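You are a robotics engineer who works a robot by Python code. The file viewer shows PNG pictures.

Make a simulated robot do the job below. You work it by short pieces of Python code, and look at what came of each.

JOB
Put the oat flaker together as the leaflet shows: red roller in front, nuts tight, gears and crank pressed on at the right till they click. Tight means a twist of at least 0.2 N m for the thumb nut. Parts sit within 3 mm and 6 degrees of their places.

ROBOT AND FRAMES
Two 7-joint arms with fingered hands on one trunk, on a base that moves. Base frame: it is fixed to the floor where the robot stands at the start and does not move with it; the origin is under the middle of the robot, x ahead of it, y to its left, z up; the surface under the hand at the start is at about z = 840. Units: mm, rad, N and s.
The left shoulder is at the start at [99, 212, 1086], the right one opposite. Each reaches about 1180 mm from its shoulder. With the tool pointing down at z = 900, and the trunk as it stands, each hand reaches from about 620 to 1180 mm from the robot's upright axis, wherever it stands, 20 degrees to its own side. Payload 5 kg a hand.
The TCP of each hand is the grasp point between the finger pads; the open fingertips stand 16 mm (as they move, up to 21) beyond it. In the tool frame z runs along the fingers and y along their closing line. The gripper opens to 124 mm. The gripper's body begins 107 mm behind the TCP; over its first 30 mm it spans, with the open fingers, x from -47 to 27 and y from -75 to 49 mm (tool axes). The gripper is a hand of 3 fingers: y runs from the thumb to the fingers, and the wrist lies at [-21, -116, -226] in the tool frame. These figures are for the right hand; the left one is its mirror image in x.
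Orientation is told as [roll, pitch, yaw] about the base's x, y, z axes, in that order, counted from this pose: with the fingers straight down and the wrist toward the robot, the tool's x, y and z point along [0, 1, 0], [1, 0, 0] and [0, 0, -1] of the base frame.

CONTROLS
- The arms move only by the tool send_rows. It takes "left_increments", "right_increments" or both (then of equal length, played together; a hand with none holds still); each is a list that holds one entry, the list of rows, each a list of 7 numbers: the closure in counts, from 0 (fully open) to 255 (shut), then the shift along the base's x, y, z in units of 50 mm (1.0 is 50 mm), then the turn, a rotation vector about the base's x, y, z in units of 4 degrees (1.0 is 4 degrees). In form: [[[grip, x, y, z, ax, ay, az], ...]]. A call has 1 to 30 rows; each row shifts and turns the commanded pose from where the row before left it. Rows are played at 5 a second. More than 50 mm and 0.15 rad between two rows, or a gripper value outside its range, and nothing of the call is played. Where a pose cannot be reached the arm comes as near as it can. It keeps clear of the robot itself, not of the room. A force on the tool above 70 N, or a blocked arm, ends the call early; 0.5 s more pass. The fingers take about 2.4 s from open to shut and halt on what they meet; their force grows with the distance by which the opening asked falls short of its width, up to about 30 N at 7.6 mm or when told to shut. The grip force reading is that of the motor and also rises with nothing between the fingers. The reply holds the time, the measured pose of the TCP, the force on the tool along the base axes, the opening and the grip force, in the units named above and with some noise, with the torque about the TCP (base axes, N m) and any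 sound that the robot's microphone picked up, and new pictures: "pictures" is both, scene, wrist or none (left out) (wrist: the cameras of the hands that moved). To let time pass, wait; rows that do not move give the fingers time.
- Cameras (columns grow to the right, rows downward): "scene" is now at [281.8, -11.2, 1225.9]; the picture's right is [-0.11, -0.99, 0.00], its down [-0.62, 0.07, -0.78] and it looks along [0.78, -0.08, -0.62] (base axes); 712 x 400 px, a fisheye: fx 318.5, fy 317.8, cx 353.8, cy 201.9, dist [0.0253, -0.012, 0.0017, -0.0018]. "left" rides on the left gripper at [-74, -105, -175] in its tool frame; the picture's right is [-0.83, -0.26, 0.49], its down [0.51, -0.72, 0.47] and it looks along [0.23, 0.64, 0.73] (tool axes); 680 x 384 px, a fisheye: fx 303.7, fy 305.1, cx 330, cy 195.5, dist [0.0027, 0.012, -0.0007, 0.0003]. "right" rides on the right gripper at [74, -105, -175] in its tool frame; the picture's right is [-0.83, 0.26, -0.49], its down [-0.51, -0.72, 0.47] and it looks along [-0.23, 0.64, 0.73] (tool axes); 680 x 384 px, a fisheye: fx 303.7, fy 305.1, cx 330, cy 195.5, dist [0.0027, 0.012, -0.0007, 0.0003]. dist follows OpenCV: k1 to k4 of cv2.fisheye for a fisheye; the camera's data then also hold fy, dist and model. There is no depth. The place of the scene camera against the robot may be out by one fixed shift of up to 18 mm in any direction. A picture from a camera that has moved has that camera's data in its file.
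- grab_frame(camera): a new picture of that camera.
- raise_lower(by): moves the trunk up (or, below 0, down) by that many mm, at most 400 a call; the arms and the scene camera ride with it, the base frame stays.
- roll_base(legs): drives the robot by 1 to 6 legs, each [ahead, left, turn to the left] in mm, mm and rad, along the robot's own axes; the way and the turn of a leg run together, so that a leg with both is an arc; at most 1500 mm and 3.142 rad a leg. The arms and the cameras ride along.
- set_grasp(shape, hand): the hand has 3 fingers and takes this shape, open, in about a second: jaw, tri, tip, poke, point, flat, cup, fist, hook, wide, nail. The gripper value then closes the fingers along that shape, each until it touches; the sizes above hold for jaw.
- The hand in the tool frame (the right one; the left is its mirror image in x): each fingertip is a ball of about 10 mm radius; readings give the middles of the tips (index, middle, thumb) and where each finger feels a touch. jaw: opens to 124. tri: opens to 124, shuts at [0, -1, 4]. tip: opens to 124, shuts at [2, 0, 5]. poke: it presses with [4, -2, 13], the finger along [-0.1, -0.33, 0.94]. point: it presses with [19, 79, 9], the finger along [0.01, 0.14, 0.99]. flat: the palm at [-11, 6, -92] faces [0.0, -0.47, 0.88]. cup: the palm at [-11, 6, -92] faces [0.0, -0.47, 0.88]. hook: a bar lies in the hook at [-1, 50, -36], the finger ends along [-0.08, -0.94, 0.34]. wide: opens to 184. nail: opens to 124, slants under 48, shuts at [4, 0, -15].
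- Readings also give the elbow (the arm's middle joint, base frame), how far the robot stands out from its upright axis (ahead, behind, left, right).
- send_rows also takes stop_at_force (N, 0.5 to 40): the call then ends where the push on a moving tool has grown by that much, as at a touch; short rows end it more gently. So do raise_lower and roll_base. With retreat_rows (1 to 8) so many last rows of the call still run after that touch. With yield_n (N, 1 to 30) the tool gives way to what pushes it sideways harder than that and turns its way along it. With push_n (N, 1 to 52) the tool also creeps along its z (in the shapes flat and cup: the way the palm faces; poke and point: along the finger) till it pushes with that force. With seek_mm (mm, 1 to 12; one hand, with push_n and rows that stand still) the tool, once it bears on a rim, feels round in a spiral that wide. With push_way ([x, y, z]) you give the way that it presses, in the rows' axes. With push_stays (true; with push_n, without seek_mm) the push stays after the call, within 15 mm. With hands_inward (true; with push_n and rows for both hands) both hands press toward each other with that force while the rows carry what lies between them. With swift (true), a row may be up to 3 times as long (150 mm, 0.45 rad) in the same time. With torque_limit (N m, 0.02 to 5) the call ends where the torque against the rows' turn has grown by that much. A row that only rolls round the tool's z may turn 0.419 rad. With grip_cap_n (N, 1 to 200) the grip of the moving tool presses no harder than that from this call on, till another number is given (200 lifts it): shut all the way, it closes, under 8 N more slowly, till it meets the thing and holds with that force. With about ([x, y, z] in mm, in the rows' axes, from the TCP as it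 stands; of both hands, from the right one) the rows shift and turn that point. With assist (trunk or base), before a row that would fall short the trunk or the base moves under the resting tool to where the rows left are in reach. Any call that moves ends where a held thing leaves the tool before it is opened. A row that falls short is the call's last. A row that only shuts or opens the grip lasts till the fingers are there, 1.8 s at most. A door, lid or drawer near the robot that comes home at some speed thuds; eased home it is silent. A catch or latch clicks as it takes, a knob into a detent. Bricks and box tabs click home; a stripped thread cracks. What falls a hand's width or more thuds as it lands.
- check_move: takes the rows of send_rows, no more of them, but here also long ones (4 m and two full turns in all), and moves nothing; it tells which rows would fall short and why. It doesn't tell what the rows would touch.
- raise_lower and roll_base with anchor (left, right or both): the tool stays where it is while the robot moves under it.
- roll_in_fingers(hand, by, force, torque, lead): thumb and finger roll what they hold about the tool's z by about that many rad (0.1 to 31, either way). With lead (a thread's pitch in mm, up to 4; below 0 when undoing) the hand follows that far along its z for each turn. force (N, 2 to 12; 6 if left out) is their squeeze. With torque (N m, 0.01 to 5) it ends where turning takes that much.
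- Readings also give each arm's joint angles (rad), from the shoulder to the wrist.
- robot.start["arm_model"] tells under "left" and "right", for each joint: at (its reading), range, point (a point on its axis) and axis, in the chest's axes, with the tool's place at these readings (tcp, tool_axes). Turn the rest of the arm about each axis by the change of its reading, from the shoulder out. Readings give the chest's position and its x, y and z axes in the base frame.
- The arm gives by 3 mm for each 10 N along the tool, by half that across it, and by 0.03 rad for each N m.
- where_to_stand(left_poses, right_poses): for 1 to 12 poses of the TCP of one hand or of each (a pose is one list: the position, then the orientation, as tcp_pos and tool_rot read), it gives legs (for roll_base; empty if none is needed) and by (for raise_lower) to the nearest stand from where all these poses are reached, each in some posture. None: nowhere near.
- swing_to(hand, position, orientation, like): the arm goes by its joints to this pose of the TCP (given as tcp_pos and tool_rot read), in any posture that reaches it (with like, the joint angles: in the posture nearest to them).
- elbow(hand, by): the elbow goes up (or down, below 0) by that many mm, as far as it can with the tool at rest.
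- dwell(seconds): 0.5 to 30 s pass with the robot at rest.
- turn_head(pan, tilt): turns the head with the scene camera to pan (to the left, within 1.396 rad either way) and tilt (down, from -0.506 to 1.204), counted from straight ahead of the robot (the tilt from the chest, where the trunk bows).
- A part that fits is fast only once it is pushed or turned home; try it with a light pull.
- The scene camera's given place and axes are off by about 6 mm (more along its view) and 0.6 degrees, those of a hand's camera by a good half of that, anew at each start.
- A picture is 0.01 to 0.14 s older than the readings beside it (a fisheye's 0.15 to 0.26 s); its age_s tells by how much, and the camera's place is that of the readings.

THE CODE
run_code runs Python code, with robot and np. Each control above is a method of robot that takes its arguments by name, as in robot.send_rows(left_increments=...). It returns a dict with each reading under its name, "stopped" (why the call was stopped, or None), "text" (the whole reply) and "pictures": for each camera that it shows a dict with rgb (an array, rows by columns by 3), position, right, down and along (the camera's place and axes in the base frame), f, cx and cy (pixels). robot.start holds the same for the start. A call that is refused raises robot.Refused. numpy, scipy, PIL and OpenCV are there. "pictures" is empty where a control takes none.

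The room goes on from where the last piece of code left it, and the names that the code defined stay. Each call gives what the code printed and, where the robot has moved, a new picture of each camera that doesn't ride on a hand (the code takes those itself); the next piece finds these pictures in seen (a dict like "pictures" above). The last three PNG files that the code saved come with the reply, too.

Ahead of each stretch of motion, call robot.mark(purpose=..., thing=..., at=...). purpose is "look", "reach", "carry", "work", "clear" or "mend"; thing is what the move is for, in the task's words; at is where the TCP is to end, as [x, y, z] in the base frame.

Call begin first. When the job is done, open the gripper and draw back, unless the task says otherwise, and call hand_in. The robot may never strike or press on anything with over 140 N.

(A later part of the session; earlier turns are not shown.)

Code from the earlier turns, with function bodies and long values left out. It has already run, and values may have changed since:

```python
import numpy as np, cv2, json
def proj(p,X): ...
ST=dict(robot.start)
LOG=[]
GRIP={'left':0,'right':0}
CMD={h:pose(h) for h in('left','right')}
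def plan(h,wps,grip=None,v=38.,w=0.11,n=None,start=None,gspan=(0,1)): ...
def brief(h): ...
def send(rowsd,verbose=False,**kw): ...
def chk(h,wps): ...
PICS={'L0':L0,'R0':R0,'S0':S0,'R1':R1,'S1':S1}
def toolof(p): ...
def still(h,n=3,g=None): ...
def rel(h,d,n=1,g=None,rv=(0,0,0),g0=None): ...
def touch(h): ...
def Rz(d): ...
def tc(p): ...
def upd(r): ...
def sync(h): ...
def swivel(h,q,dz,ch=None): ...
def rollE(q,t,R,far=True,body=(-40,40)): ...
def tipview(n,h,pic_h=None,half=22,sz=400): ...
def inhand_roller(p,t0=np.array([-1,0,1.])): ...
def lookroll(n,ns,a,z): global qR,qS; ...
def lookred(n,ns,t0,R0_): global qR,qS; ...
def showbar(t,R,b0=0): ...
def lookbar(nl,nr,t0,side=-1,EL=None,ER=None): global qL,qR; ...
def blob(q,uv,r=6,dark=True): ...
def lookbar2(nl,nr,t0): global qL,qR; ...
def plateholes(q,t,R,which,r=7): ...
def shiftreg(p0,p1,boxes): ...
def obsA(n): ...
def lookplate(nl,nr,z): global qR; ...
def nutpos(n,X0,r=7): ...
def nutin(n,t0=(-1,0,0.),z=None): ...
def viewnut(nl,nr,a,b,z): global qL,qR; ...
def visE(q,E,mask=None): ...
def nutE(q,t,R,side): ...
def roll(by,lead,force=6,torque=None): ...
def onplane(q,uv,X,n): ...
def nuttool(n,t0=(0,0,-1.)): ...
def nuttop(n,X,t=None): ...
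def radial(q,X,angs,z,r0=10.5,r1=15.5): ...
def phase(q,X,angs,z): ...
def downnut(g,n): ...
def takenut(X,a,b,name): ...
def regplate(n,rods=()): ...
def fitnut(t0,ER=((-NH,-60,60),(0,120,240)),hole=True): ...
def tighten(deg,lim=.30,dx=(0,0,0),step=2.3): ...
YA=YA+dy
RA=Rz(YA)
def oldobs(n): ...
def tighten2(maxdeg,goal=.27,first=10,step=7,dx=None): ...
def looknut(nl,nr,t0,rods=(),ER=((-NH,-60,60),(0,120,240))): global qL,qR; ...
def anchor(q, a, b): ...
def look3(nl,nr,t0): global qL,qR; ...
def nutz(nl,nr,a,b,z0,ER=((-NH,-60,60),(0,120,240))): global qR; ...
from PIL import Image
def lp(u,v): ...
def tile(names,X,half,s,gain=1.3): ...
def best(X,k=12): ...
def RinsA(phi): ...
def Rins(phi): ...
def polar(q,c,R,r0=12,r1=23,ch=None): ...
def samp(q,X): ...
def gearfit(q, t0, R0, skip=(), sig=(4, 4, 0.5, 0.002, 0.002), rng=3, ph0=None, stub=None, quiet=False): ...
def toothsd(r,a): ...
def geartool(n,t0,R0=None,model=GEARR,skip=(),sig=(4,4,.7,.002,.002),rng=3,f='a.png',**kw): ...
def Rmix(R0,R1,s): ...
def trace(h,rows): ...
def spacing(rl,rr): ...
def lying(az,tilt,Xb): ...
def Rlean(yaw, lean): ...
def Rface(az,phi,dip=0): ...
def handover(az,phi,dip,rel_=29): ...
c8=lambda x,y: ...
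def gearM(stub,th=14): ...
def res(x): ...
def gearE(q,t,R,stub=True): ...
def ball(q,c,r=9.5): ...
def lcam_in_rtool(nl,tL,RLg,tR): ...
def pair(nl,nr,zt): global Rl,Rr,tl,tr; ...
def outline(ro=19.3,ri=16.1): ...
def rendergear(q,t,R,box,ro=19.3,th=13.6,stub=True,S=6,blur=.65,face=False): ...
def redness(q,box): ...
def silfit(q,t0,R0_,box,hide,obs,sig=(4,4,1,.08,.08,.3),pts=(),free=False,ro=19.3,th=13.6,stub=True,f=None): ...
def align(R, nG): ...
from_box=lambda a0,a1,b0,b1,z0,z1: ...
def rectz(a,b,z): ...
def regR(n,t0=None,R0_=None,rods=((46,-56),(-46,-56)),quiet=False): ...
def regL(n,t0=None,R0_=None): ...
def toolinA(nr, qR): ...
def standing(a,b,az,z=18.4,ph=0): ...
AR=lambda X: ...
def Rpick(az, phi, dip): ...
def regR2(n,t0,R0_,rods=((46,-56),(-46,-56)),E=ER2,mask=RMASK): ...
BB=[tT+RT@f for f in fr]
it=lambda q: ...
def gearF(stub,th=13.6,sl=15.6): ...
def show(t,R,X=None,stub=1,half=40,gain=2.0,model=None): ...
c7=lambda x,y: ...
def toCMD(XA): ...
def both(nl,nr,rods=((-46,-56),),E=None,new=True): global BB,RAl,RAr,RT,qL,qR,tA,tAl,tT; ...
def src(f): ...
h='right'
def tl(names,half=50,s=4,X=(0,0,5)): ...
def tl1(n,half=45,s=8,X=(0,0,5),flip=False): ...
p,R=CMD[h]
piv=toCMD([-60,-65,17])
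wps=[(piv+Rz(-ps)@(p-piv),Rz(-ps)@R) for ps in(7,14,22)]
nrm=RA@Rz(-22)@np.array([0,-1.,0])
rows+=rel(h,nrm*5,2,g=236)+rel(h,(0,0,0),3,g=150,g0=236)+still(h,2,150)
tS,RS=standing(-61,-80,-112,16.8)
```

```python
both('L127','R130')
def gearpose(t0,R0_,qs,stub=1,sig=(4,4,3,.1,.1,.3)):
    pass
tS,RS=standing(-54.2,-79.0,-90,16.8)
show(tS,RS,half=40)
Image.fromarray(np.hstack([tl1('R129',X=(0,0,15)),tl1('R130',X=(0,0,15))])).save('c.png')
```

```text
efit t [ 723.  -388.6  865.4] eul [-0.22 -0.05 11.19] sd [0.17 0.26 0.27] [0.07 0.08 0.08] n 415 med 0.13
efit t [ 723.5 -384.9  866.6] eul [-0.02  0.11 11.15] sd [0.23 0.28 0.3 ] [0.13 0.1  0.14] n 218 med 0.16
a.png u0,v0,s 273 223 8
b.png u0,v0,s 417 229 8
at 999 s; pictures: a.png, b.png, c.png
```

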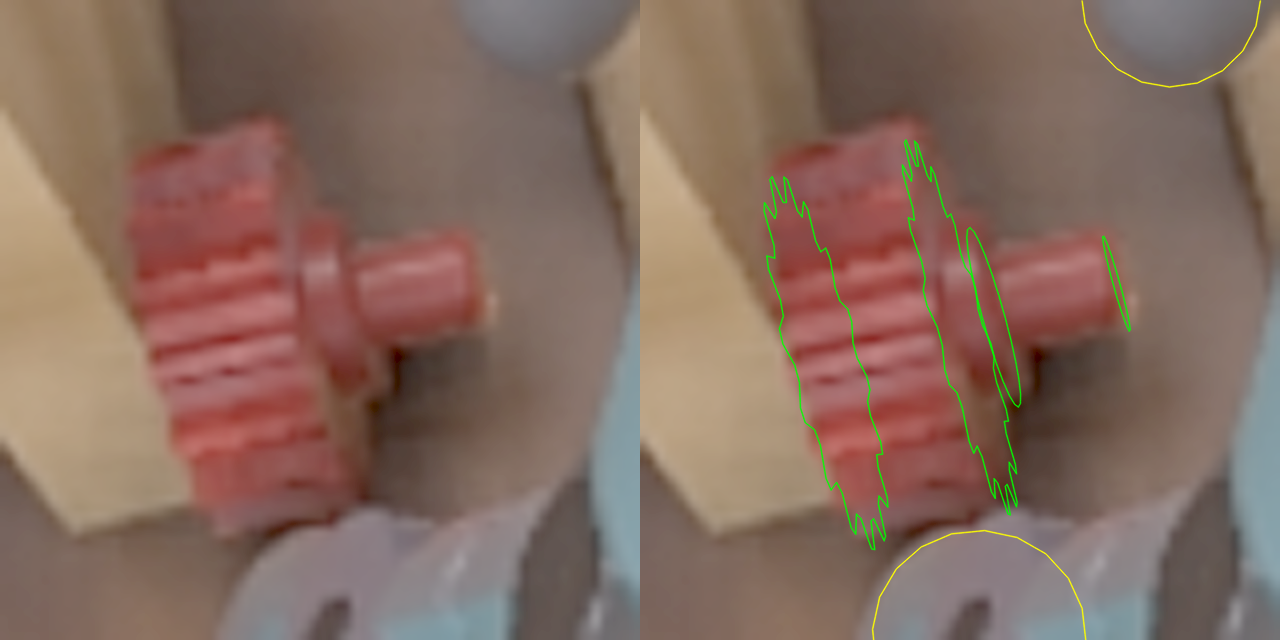

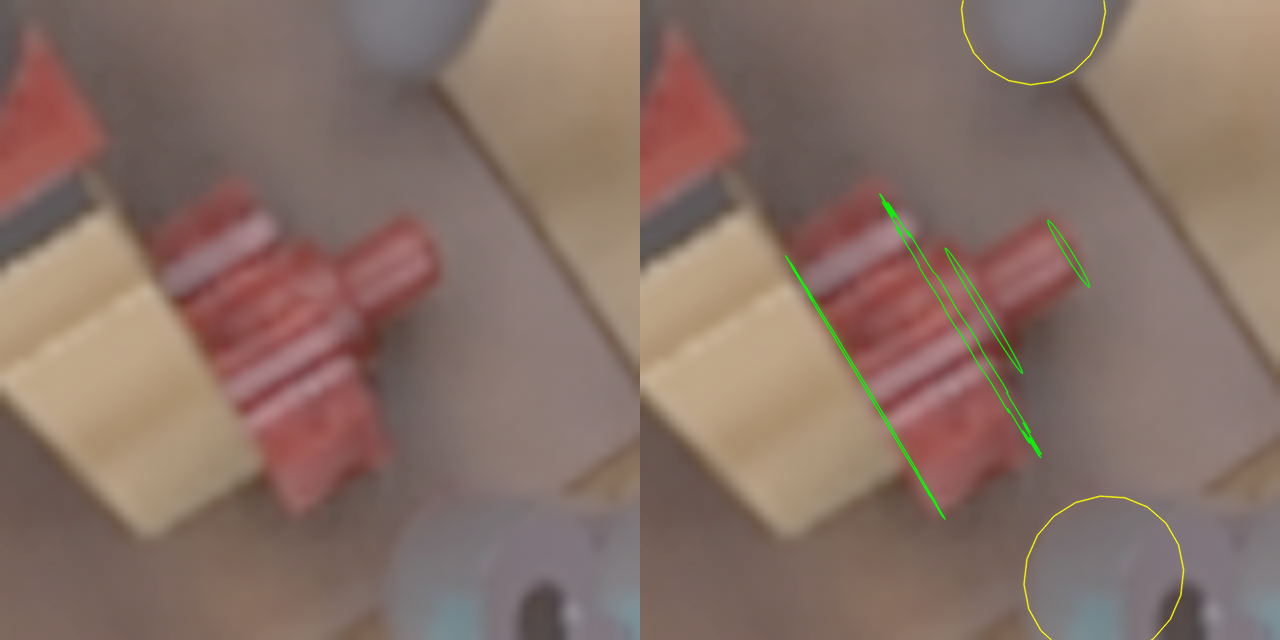

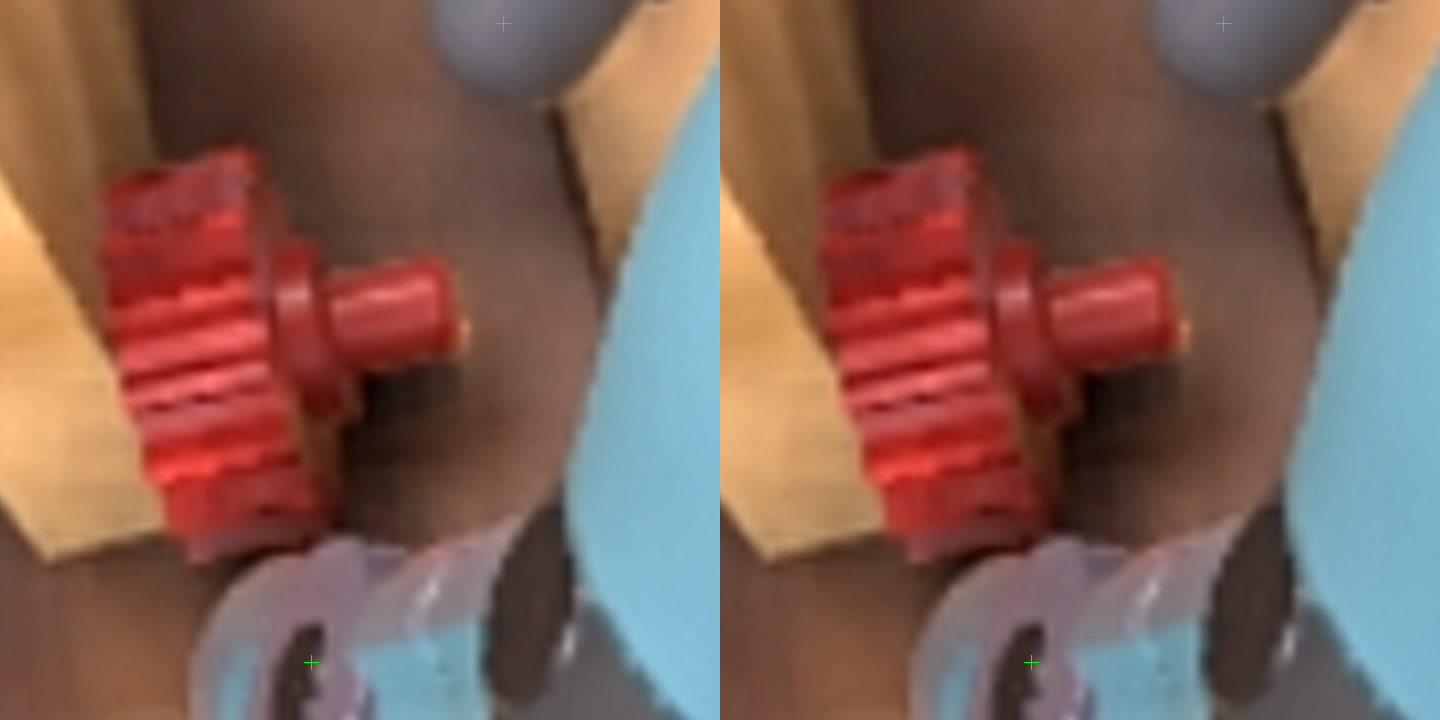

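```python
RG_=Rpick(YA+85,91.7,65)
PCm=np.array([1.15,-.7,3.65])
gs=np.array([-52.8,-72.2,17.2])
tg=toCMD(gs+[0,-3.5,0])-RG_@PCm
print(tg.round(1),(RA.T@RG_).round(2))
chk(h,[(tg,RG_)])
rr=plan(h,[(tg,RG_)],v=8,w=.08)
print(spacing(still('left',1),rr))
for phi in(60,115,120,125):
    RI=Rpick(YA+90,phi,65);pI=toCMD([-18,-100,90.9])-RI@PCm
    rr2=rr+plan(h,[(tg+RA@[0,-25,30],None),(pI,RI)],start=(tg,RG_))
    print(phi,spacing(still('left',1),rr2)[len(rr):]);chk(h,[(tg,RG_),(pI,RI)])
```

```text
[ 687.9 -476.5  886. ] [[ 0.07  1.    0.06]
 [ 0.9  -0.09  0.42]
 [ 0.42  0.03 -0.91]]
every row is in reach
right fingertips at the last pose, as now bent (base frame): [[722.0, -469.0, 882.0], [685.0, -511.0, 931.0], [651.0, -477.0, 882.0]]
[60, 58, 57, 55, 54, 54, 54, 52]
60 [47, 35, 17, 10, 20, 40, 46, 51, 53]
every row is in reach
right fingertips at the last pose, as now bent (base frame): [[754.0, -484.0, 937.0], [753.0, -523.0, 1000.0], [695.0, -496.0, 974.0]]
115 [47, 34, 34, 39, 48, 56, 60]
every row is in reach
right fingertips at the last pose, as now bent (base frame): [[757.0, -483.0, 970.0], [709.0, -532.0, 999.0], [694.0, -497.0, 941.0]]
120 [47, 34, 35, 42, 51, 63, 67, 67]
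every row is in reach
right fingertips at the last pose, as now bent (base frame): [[756.0, -484.0, 973.0], [705.0, -532.0, 997.0], [695.0, -496.0, 939.0]]
125 [47, 35, 36, 43, 54, 66, 70, 70, 70]
every row is in reach
right fingertips at the last pose, as now bent (base frame): [[755.0, -484.0, 975.0], [702.0, -533.0, 994.0], [697.0, -496.0, 936.0]]
at 1007 s; pictures: scene
```

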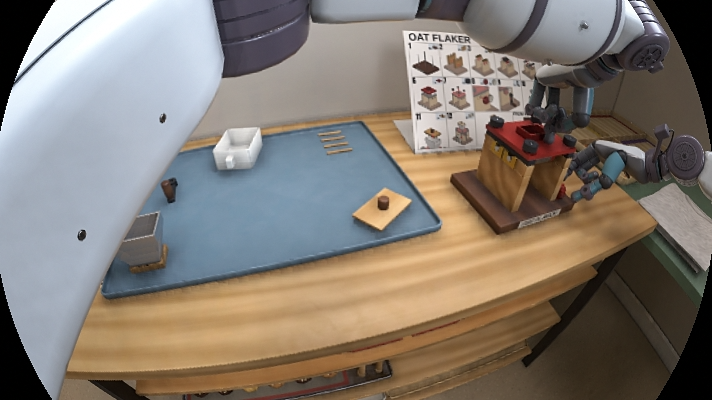

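```python
robot.mark(purpose='mend',thing='red gear',at=tg.round().tolist())
r=send({h:plan(h,[(tg+RA@[-1.5,-8,3],RG_),(tg,RG_)],v=5,w=.08)+still(h,3)},stop_at_force=3)
touch(h)
both('L128','R131');print([b.round(1) for b in BB])
tS,RS=standing(-52.8,-79.0,-90,16.8)
show(tS,RS,half=53)
Image.fromarray(np.vstack([np.clip(PICS['L128']['rgb']*1.3,0,255).astype(np.uint8),np.clip(PICS['R131']['rgb']*1.3,0,255).astype(np.uint8)])).resize((1020,1152)).save('c.png')
```

```text
DEV right [-1.5  2.2 -1. ] 0.003
  >> ["right joints allow a turn about the tool's z of: [1.92, -2.967]"]
right: t=1010.0 pos=[686.4, -474.3, 885.0] rpy=[25.0, -1.8, 6.0] F=[-0.2, -0.3, 0.2] T=[0.01, -0.01, -0.01] open=50.2 gf=0.0
right {'right_fingertips': [[0.3, 34.8, 5.2], [-13.1, -3.9, -56.5], [0.0, -35.8, 3.3]]}
efit t [ 724.1 -389.3  866.6] eul [-0.15  0.31 10.86] sd [0.17 0.22 0.42] [0.08 0.17 0.09] n 361 med 0.14
efit t [ 723.6 -384.8  866.5] eul [-0.03  0.08 11.18] sd [0.23 0.28 0.3 ] [0.13 0.1  0.14] n 219 med 0.14
[array([-16.2, -78.1,  15.5]), array([ -59.9, -112.9,   64.1]), array([-86.6, -73.3,  14.3])]
a.png u0,v0,s 279 207 6
b.png u0,v0,s 403 215 6
at 1010 s; pictures: scene, a.png, b.png, c.png
```

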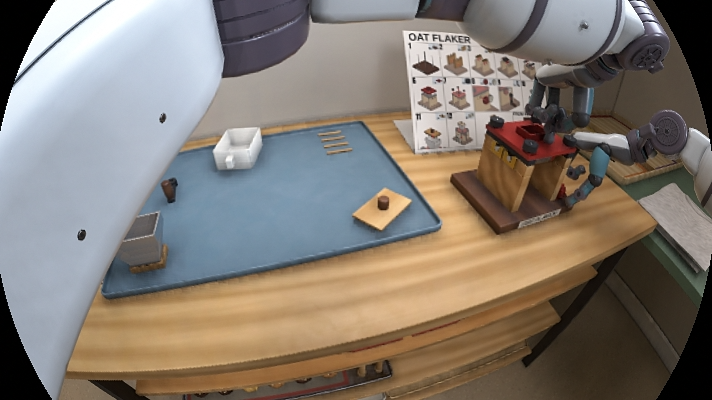

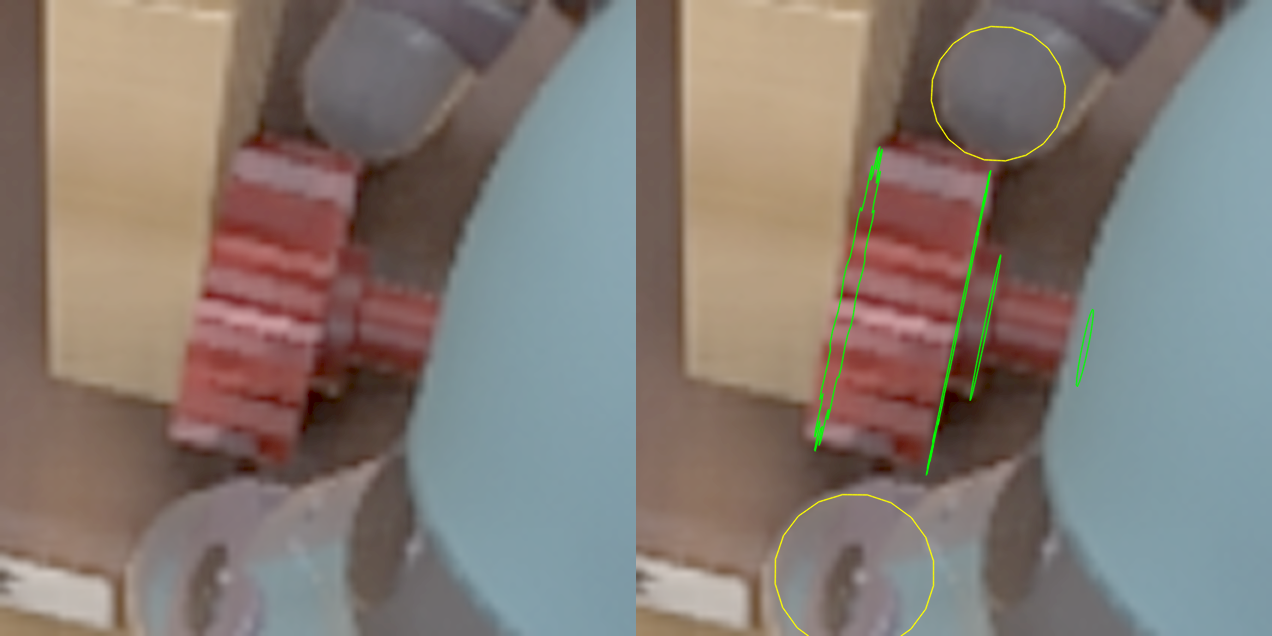

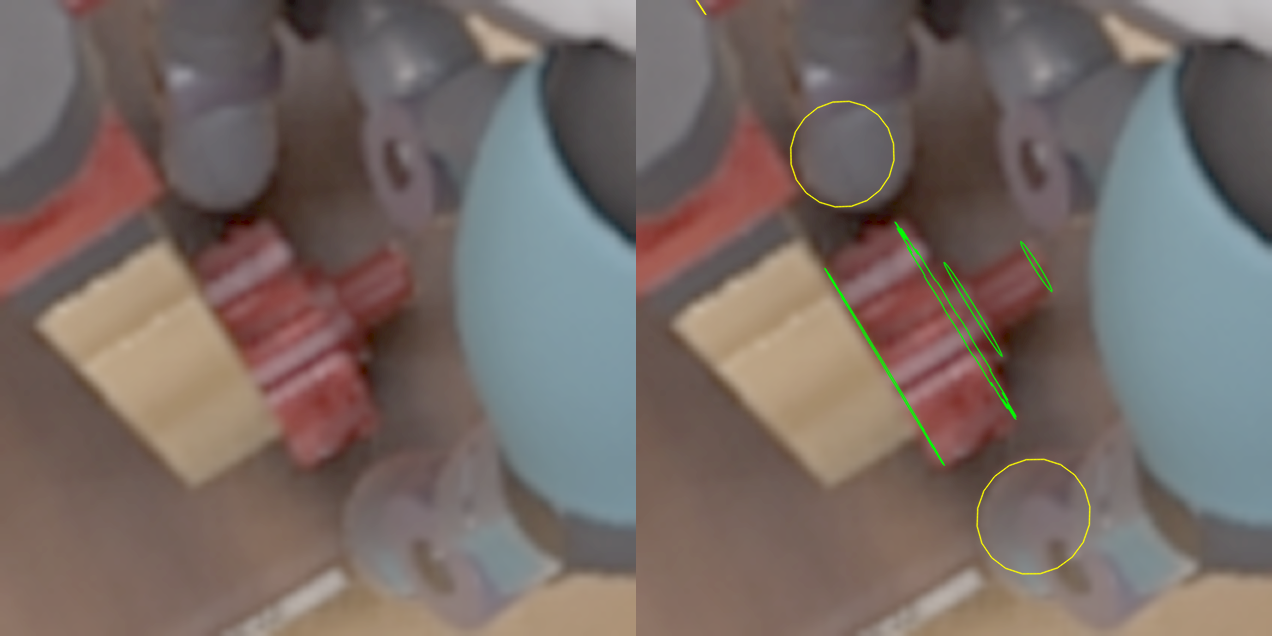

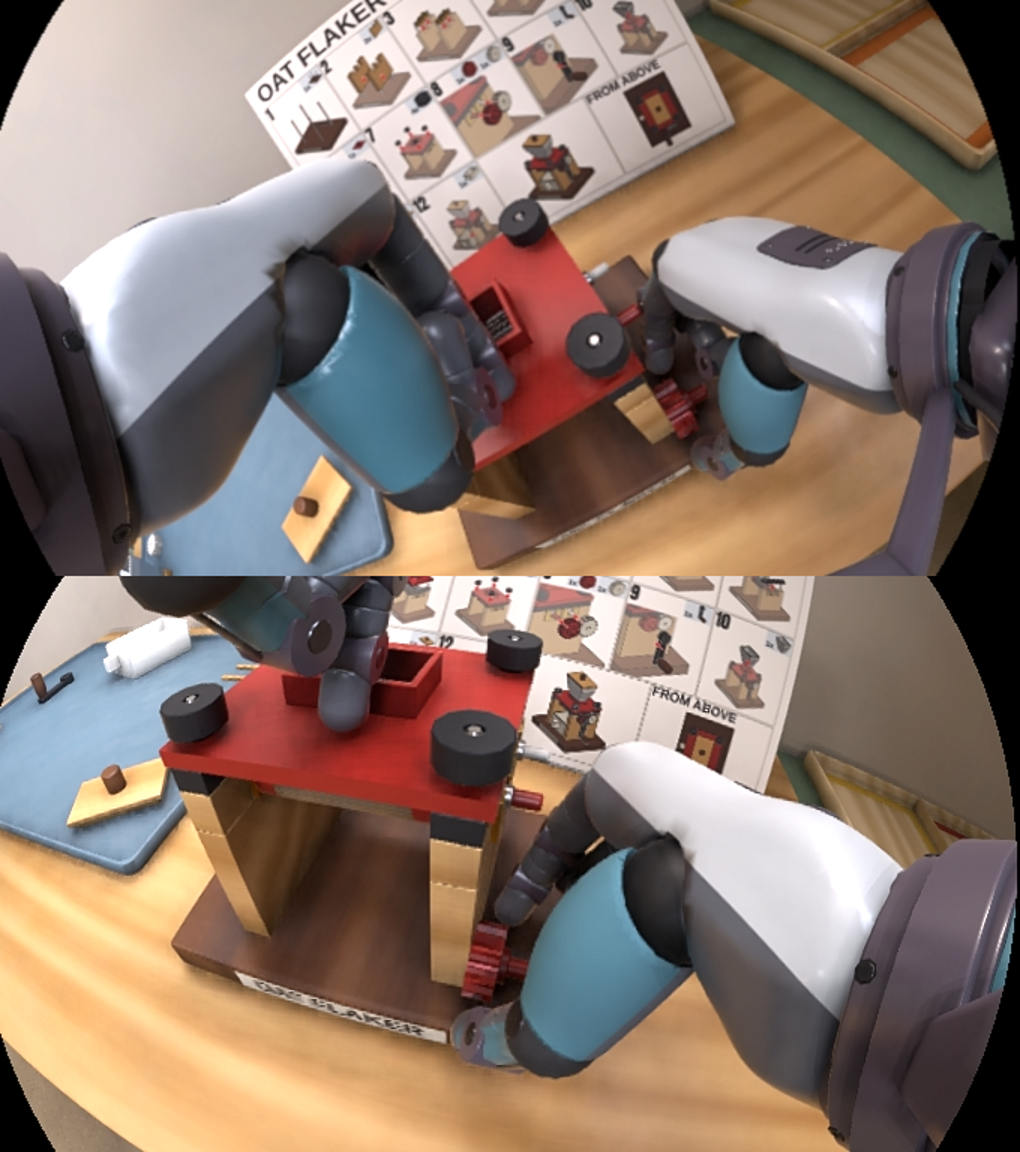

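```python
p,R=CMD[h];pi=toCMD(BB[0])
p2=pi+Rz(2)@(p-pi)+RA@[0,3.9,2.3]
r=send({h:plan(h,[(p2,Rz(2)@R)],n=4)+still(h,3)},stop_at_force=2)
touch(h)
both('L129','R132');print([b.round(1) for b in BB])
show(tS,RS,half=53)
```

```text
>> ["right joints allow a turn about the tool's z of: [1.047, -2.967]"]
right: t=1011.7 pos=[686.3, -472.4, 887.9] rpy=[24.9, -1.9, 8.1] F=[-0.1, 0.3, -0.1] T=[0.0, -0.04, 0.03] open=50.2 gf=0.0
right {'right_fingertips': [[0.3, 34.8, 5.2], [-13.1, -3.9, -56.5], [0.0, -35.8, 3.3]]}
efit t [ 723.5 -388.   865.1] eul [-0.13  0.36 10.9 ] sd [0.17 0.23 0.44] [0.08 0.17 0.09] n 344 med 0.13
efit t [ 723.5 -385.   866.7] eul [-0.03  0.09 11.16] sd [0.23 0.28 0.3 ] [0.13 0.1  0.14] n 219 med 0.13
[array([-16.5, -74.5,  18.2]), array([ -59. , -110.8,   66.8]), array([-87.1, -72.1,  16.9])]
a.png u0,v0,s 282 209 6
b.png u0,v0,s 403 215 6
at 1012 s; pictures: scene, a.png, b.png
```

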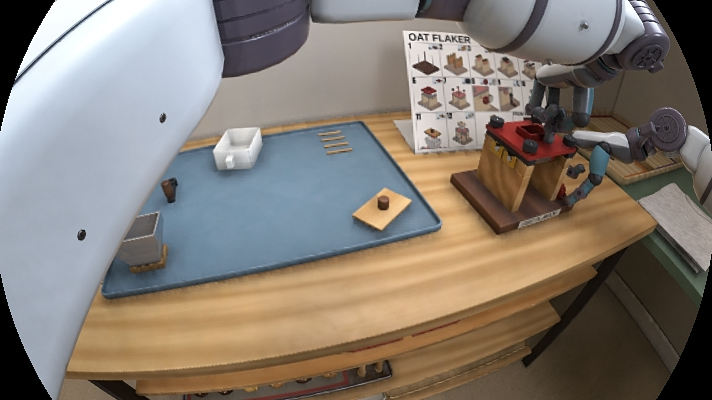

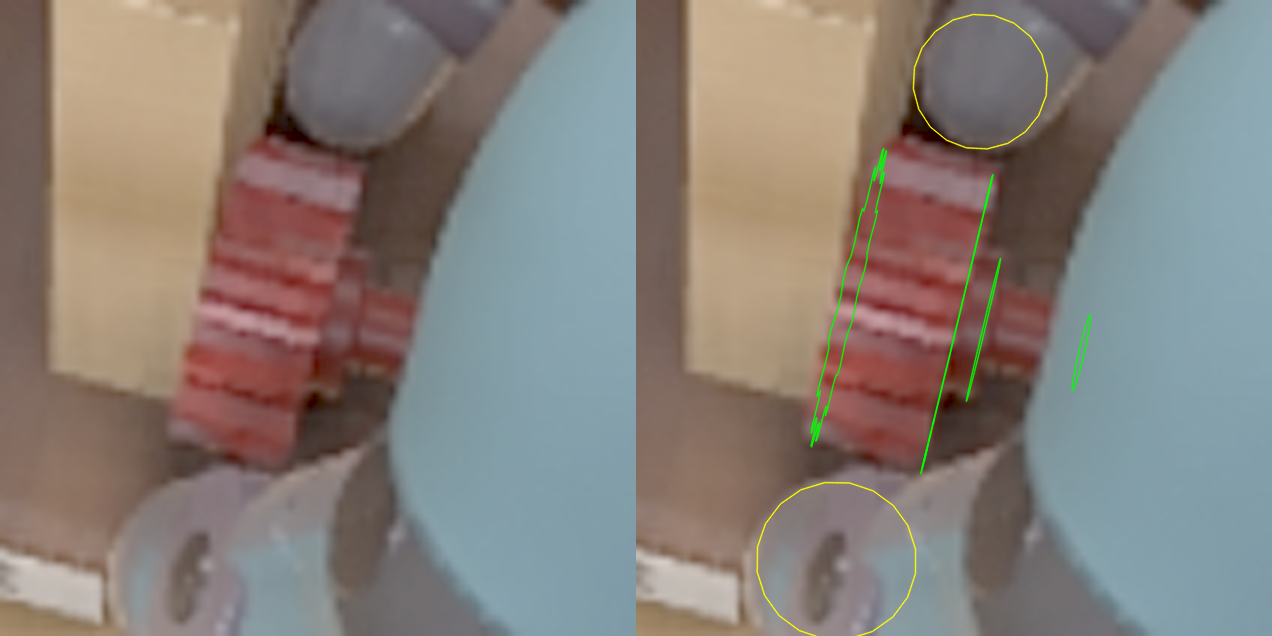

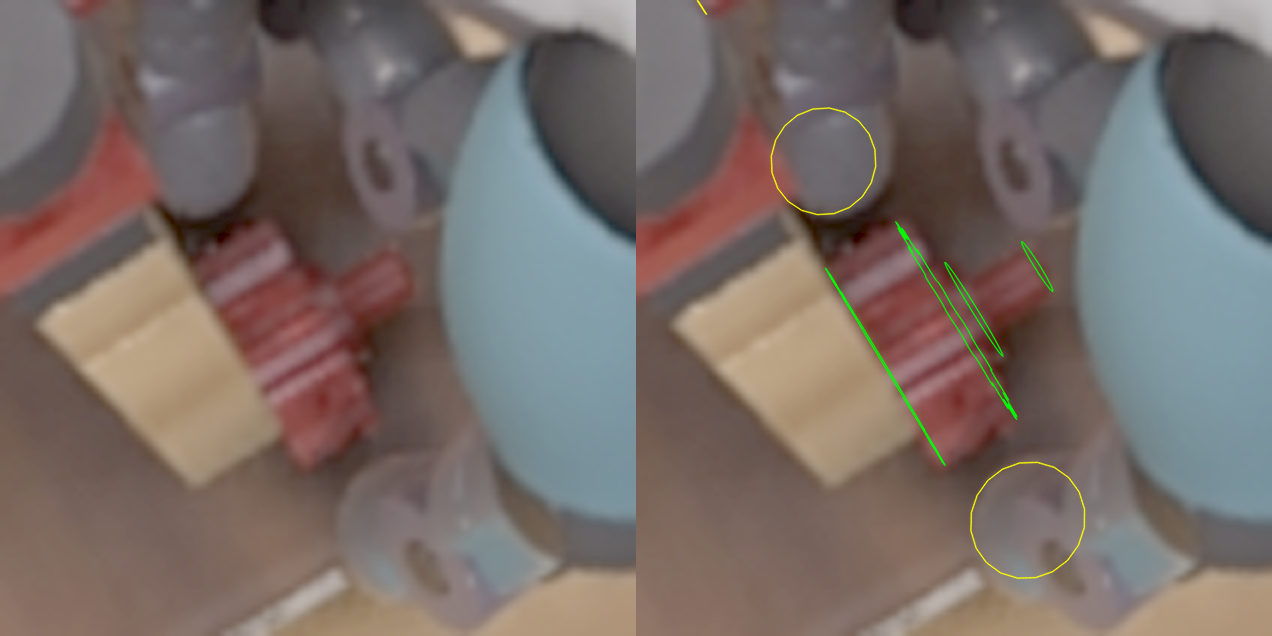

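```python
r=send({h:rel(h,RA@[0,.4,-.3],3,g=180)+still(h,1,255)+still(h,3,255)},grip_cap_n=8)
touch(h);print(ST.get('right_mean force'))
both('L130','R133');print([b.round(1) for b in BB])
show(tS,RS,half=53)
```

```text
DEV right [-0.8  2.4  4.8] 0.005
  >> ["right joints allow a turn about the tool's z of: [1.745, -2.967]"]
right: t=1014.6 pos=[686.6, -471.2, 892.8] rpy=[24.9, -1.9, 8.0] F=[0.7, -1.4, 6.9] T=[0.03, 0.01, 0.0] open=27.0 gf=7.8
right {'right_fingertips': [[2.5, 22.9, 5.0], [-11.3, -2.9, -64.3], [0.9, -26.0, 4.3]], 'right_touch': [[10.7, 23.8, 9.7], None, None]}
[-0.33, -0.71, 2.53]
efit t [ 725.3 -388.1  866.8] eul [-0.02  0.31 10.88] sd [0.17 0.23 0.44] [0.08 0.18 0.09] n 336 med 0.14
efit t [ 724.3 -385.6  867.9] eul [-0.06  0.02 11.17] sd [0.24 0.29 0.31] [0.13 0.1  0.15] n 217 med 0.15
[array([-29.2, -72.6,  21.5]), array([ -59.4, -112.9,   77.4]), array([-78. , -71.9,  19.4])]
a.png u0,v0,s 281 210 6
b.png u0,v0,s 403 215 6
at 1015 s; pictures: scene, a.png, b.png
```

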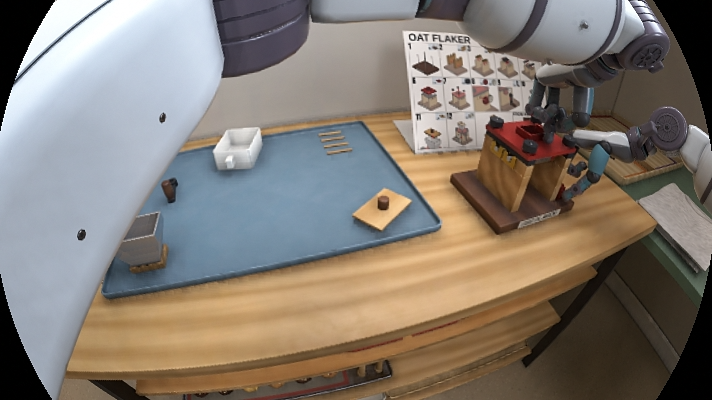

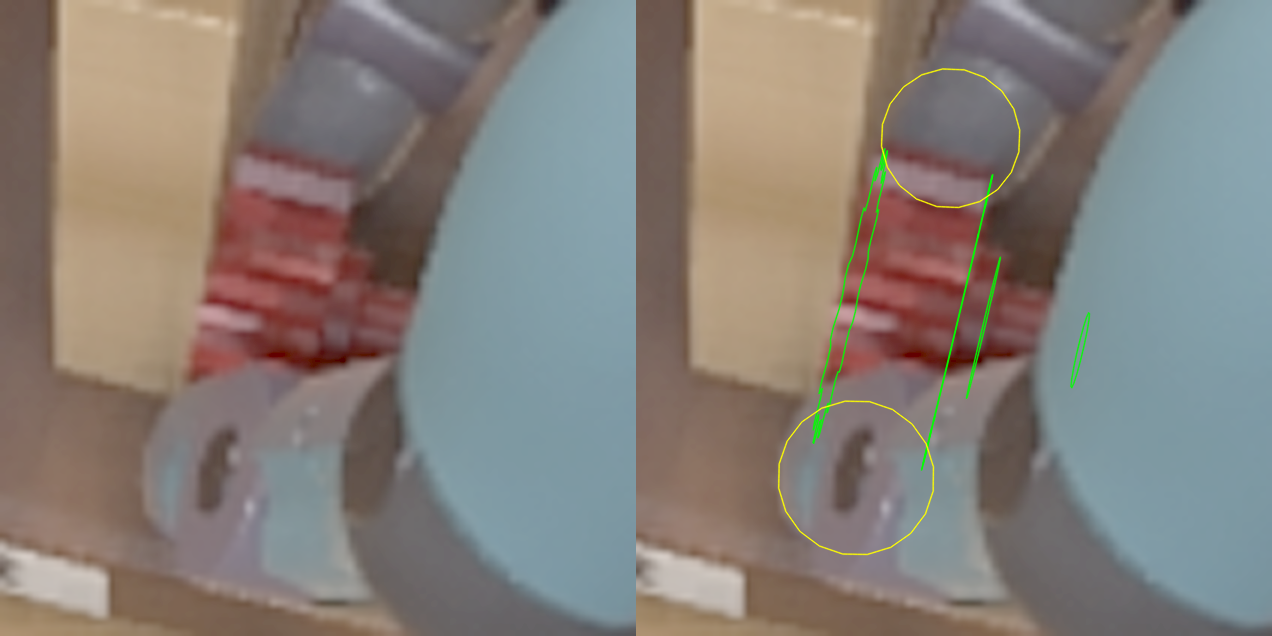

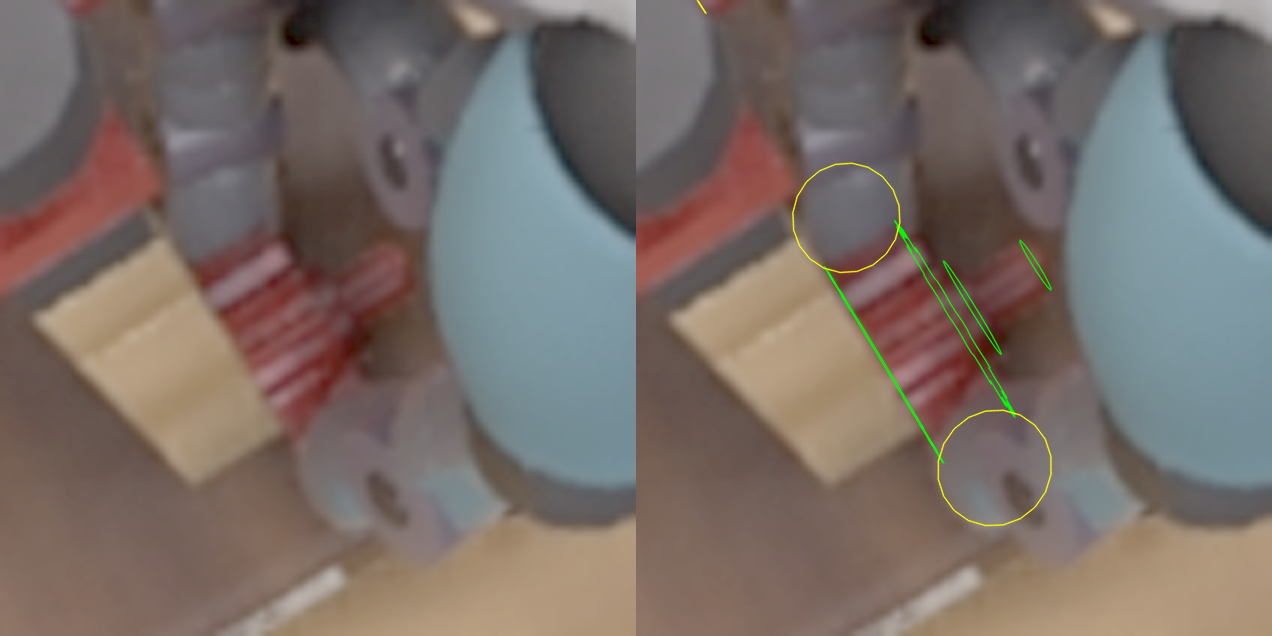

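```python
ims=[]
for i in range(6):
    r=robot.grab_frame(camera='right');p=dict(r['pictures']['right']);p['name']='right'
    print({k:v for k,v in r.items() if k not in('pictures','text')}, toolof(p)[0].round(1))
    im=p['rgb'][215:315,275:375];ims.append(np.clip(cv2.resize(im,None,fx=5,fy=5,interpolation=cv2.INTER_CUBIC)*1.8,0,255).astype(np.uint8))
Image.fromarray(np.vstack([np.hstack(ims[:3]),np.hstack(ims[3:])])).save('a.png')
```

```text
{'stopped': None, 'taken': ''} [ 687.1 -472.6  891.1]
{'stopped': None, 'taken': ''} [ 687.1 -472.6  891.1]
{'stopped': None, 'taken': ''} [ 687.1 -472.6  891.1]
{'stopped': None, 'taken': ''} [ 687.1 -472.6  891.1]
{'stopped': None, 'taken': ''} [ 687.1 -472.6  891.1]
{'stopped': None, 'taken': ''} [ 687.1 -472.6  891.1]
at 1015 s; pictures: a.png
```

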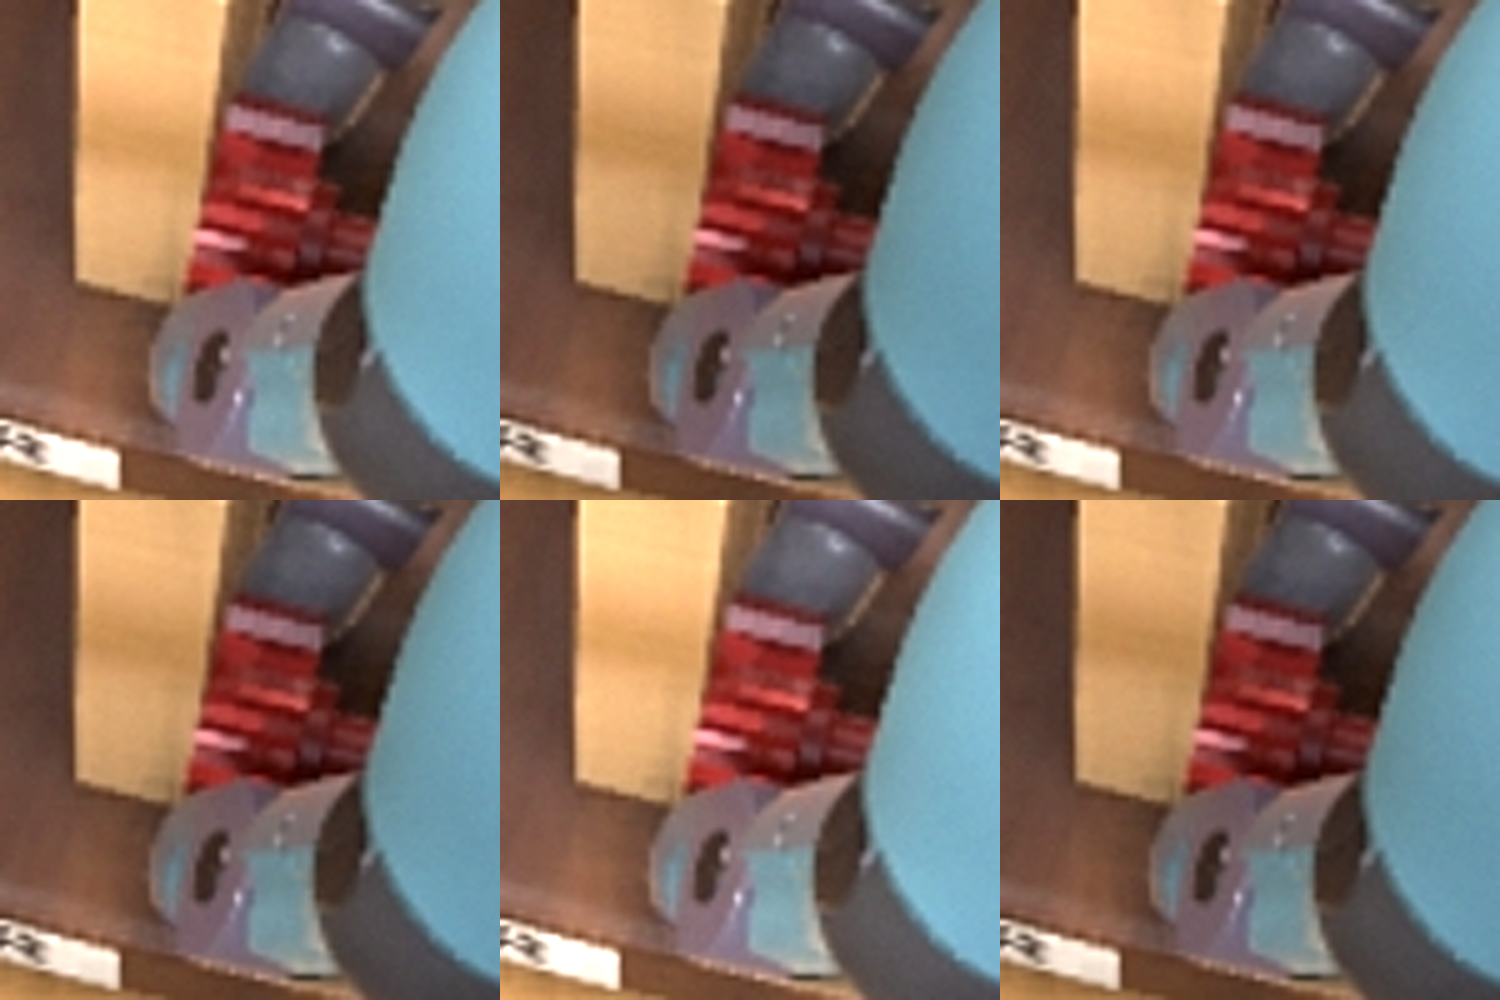

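```python
for i in range(3):
    r=upd(robot.dwell(seconds=0.5));brief(h);touch(h);print(ST.get('right_mean force'),ST.get('left_mean force'))
both('L131','R134');print([b.round(1) for b in BB])
show(tS,RS,half=53)
```

```text
right: t=1015.1 pos=[687.0, -470.9, 892.9] rpy=[24.9, -1.9, 8.0] F=[0.8, -2.4, 9.0] T=[0.01, 0.02, 0.0] open=25.7 gf=7.6
right {'right_fingertips': [[2.7, 22.6, 5.3], [-12.4, -2.4, -66.5], [0.1, -25.9, 3.8]], 'right_touch': [[10.2, 22.2, 9.1], None, None]}
[0.11, -1.86, 9.15] [-0.42, -0.08, 1.45]
right: t=1015.6 pos=[686.9, -470.9, 892.7] rpy=[25.0, -2.0, 7.8] F=[0.1, -2.5, 8.4] T=[0.01, 0.05, -0.04] open=26.7 gf=8.3
right {'right_fingertips': [[3.3, 22.8, 5.4], [-11.9, -0.8, -68.7], [0.1, -25.9, 3.8]], 'right_touch': [[9.2, 22.7, 10.8], None, None]}
[0.69, -1.75, 8.77] [-0.13, 0.13, 1.94]
right: t=1016.2 pos=[686.9, -470.8, 892.7] rpy=[25.0, -2.0, 7.8] F=[-0.5, -1.2, 8.6] T=[0.0, 0.07, -0.06] open=26.8 gf=8.6
right {'right_fingertips': [[3.3, 22.8, 5.4], [-11.9, -0.8, -68.7], [0.1, -25.9, 3.8]], 'right_touch': [[9.0, 22.4, 10.8], None, None]}
[0.07, -1.6, 8.68] [-0.36, -0.16, 0.88]
efit t [ 724.6 -388.3  865.3] eul [-0.05  0.39 10.86] sd [0.17 0.22 0.45] [0.08 0.18 0.09] n 346 med 0.14
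efit t [ 724.2 -385.8  867.9] eul [-3.00e-02  1.00e-02  1.12e+01] sd [0.24 0.28 0.3 ] [0.13 0.1  0.15] n 217 med 0.15
[array([-28.2, -71.5,  22.8]), array([ -56.6, -115.2,   82.4]), array([-76.9, -72.6,  20.8])]
a.png u0,v0,s 281 212 6
b.png u0,v0,s 403 215 6
at 1016 s; pictures: scene, a.png, b.png
```

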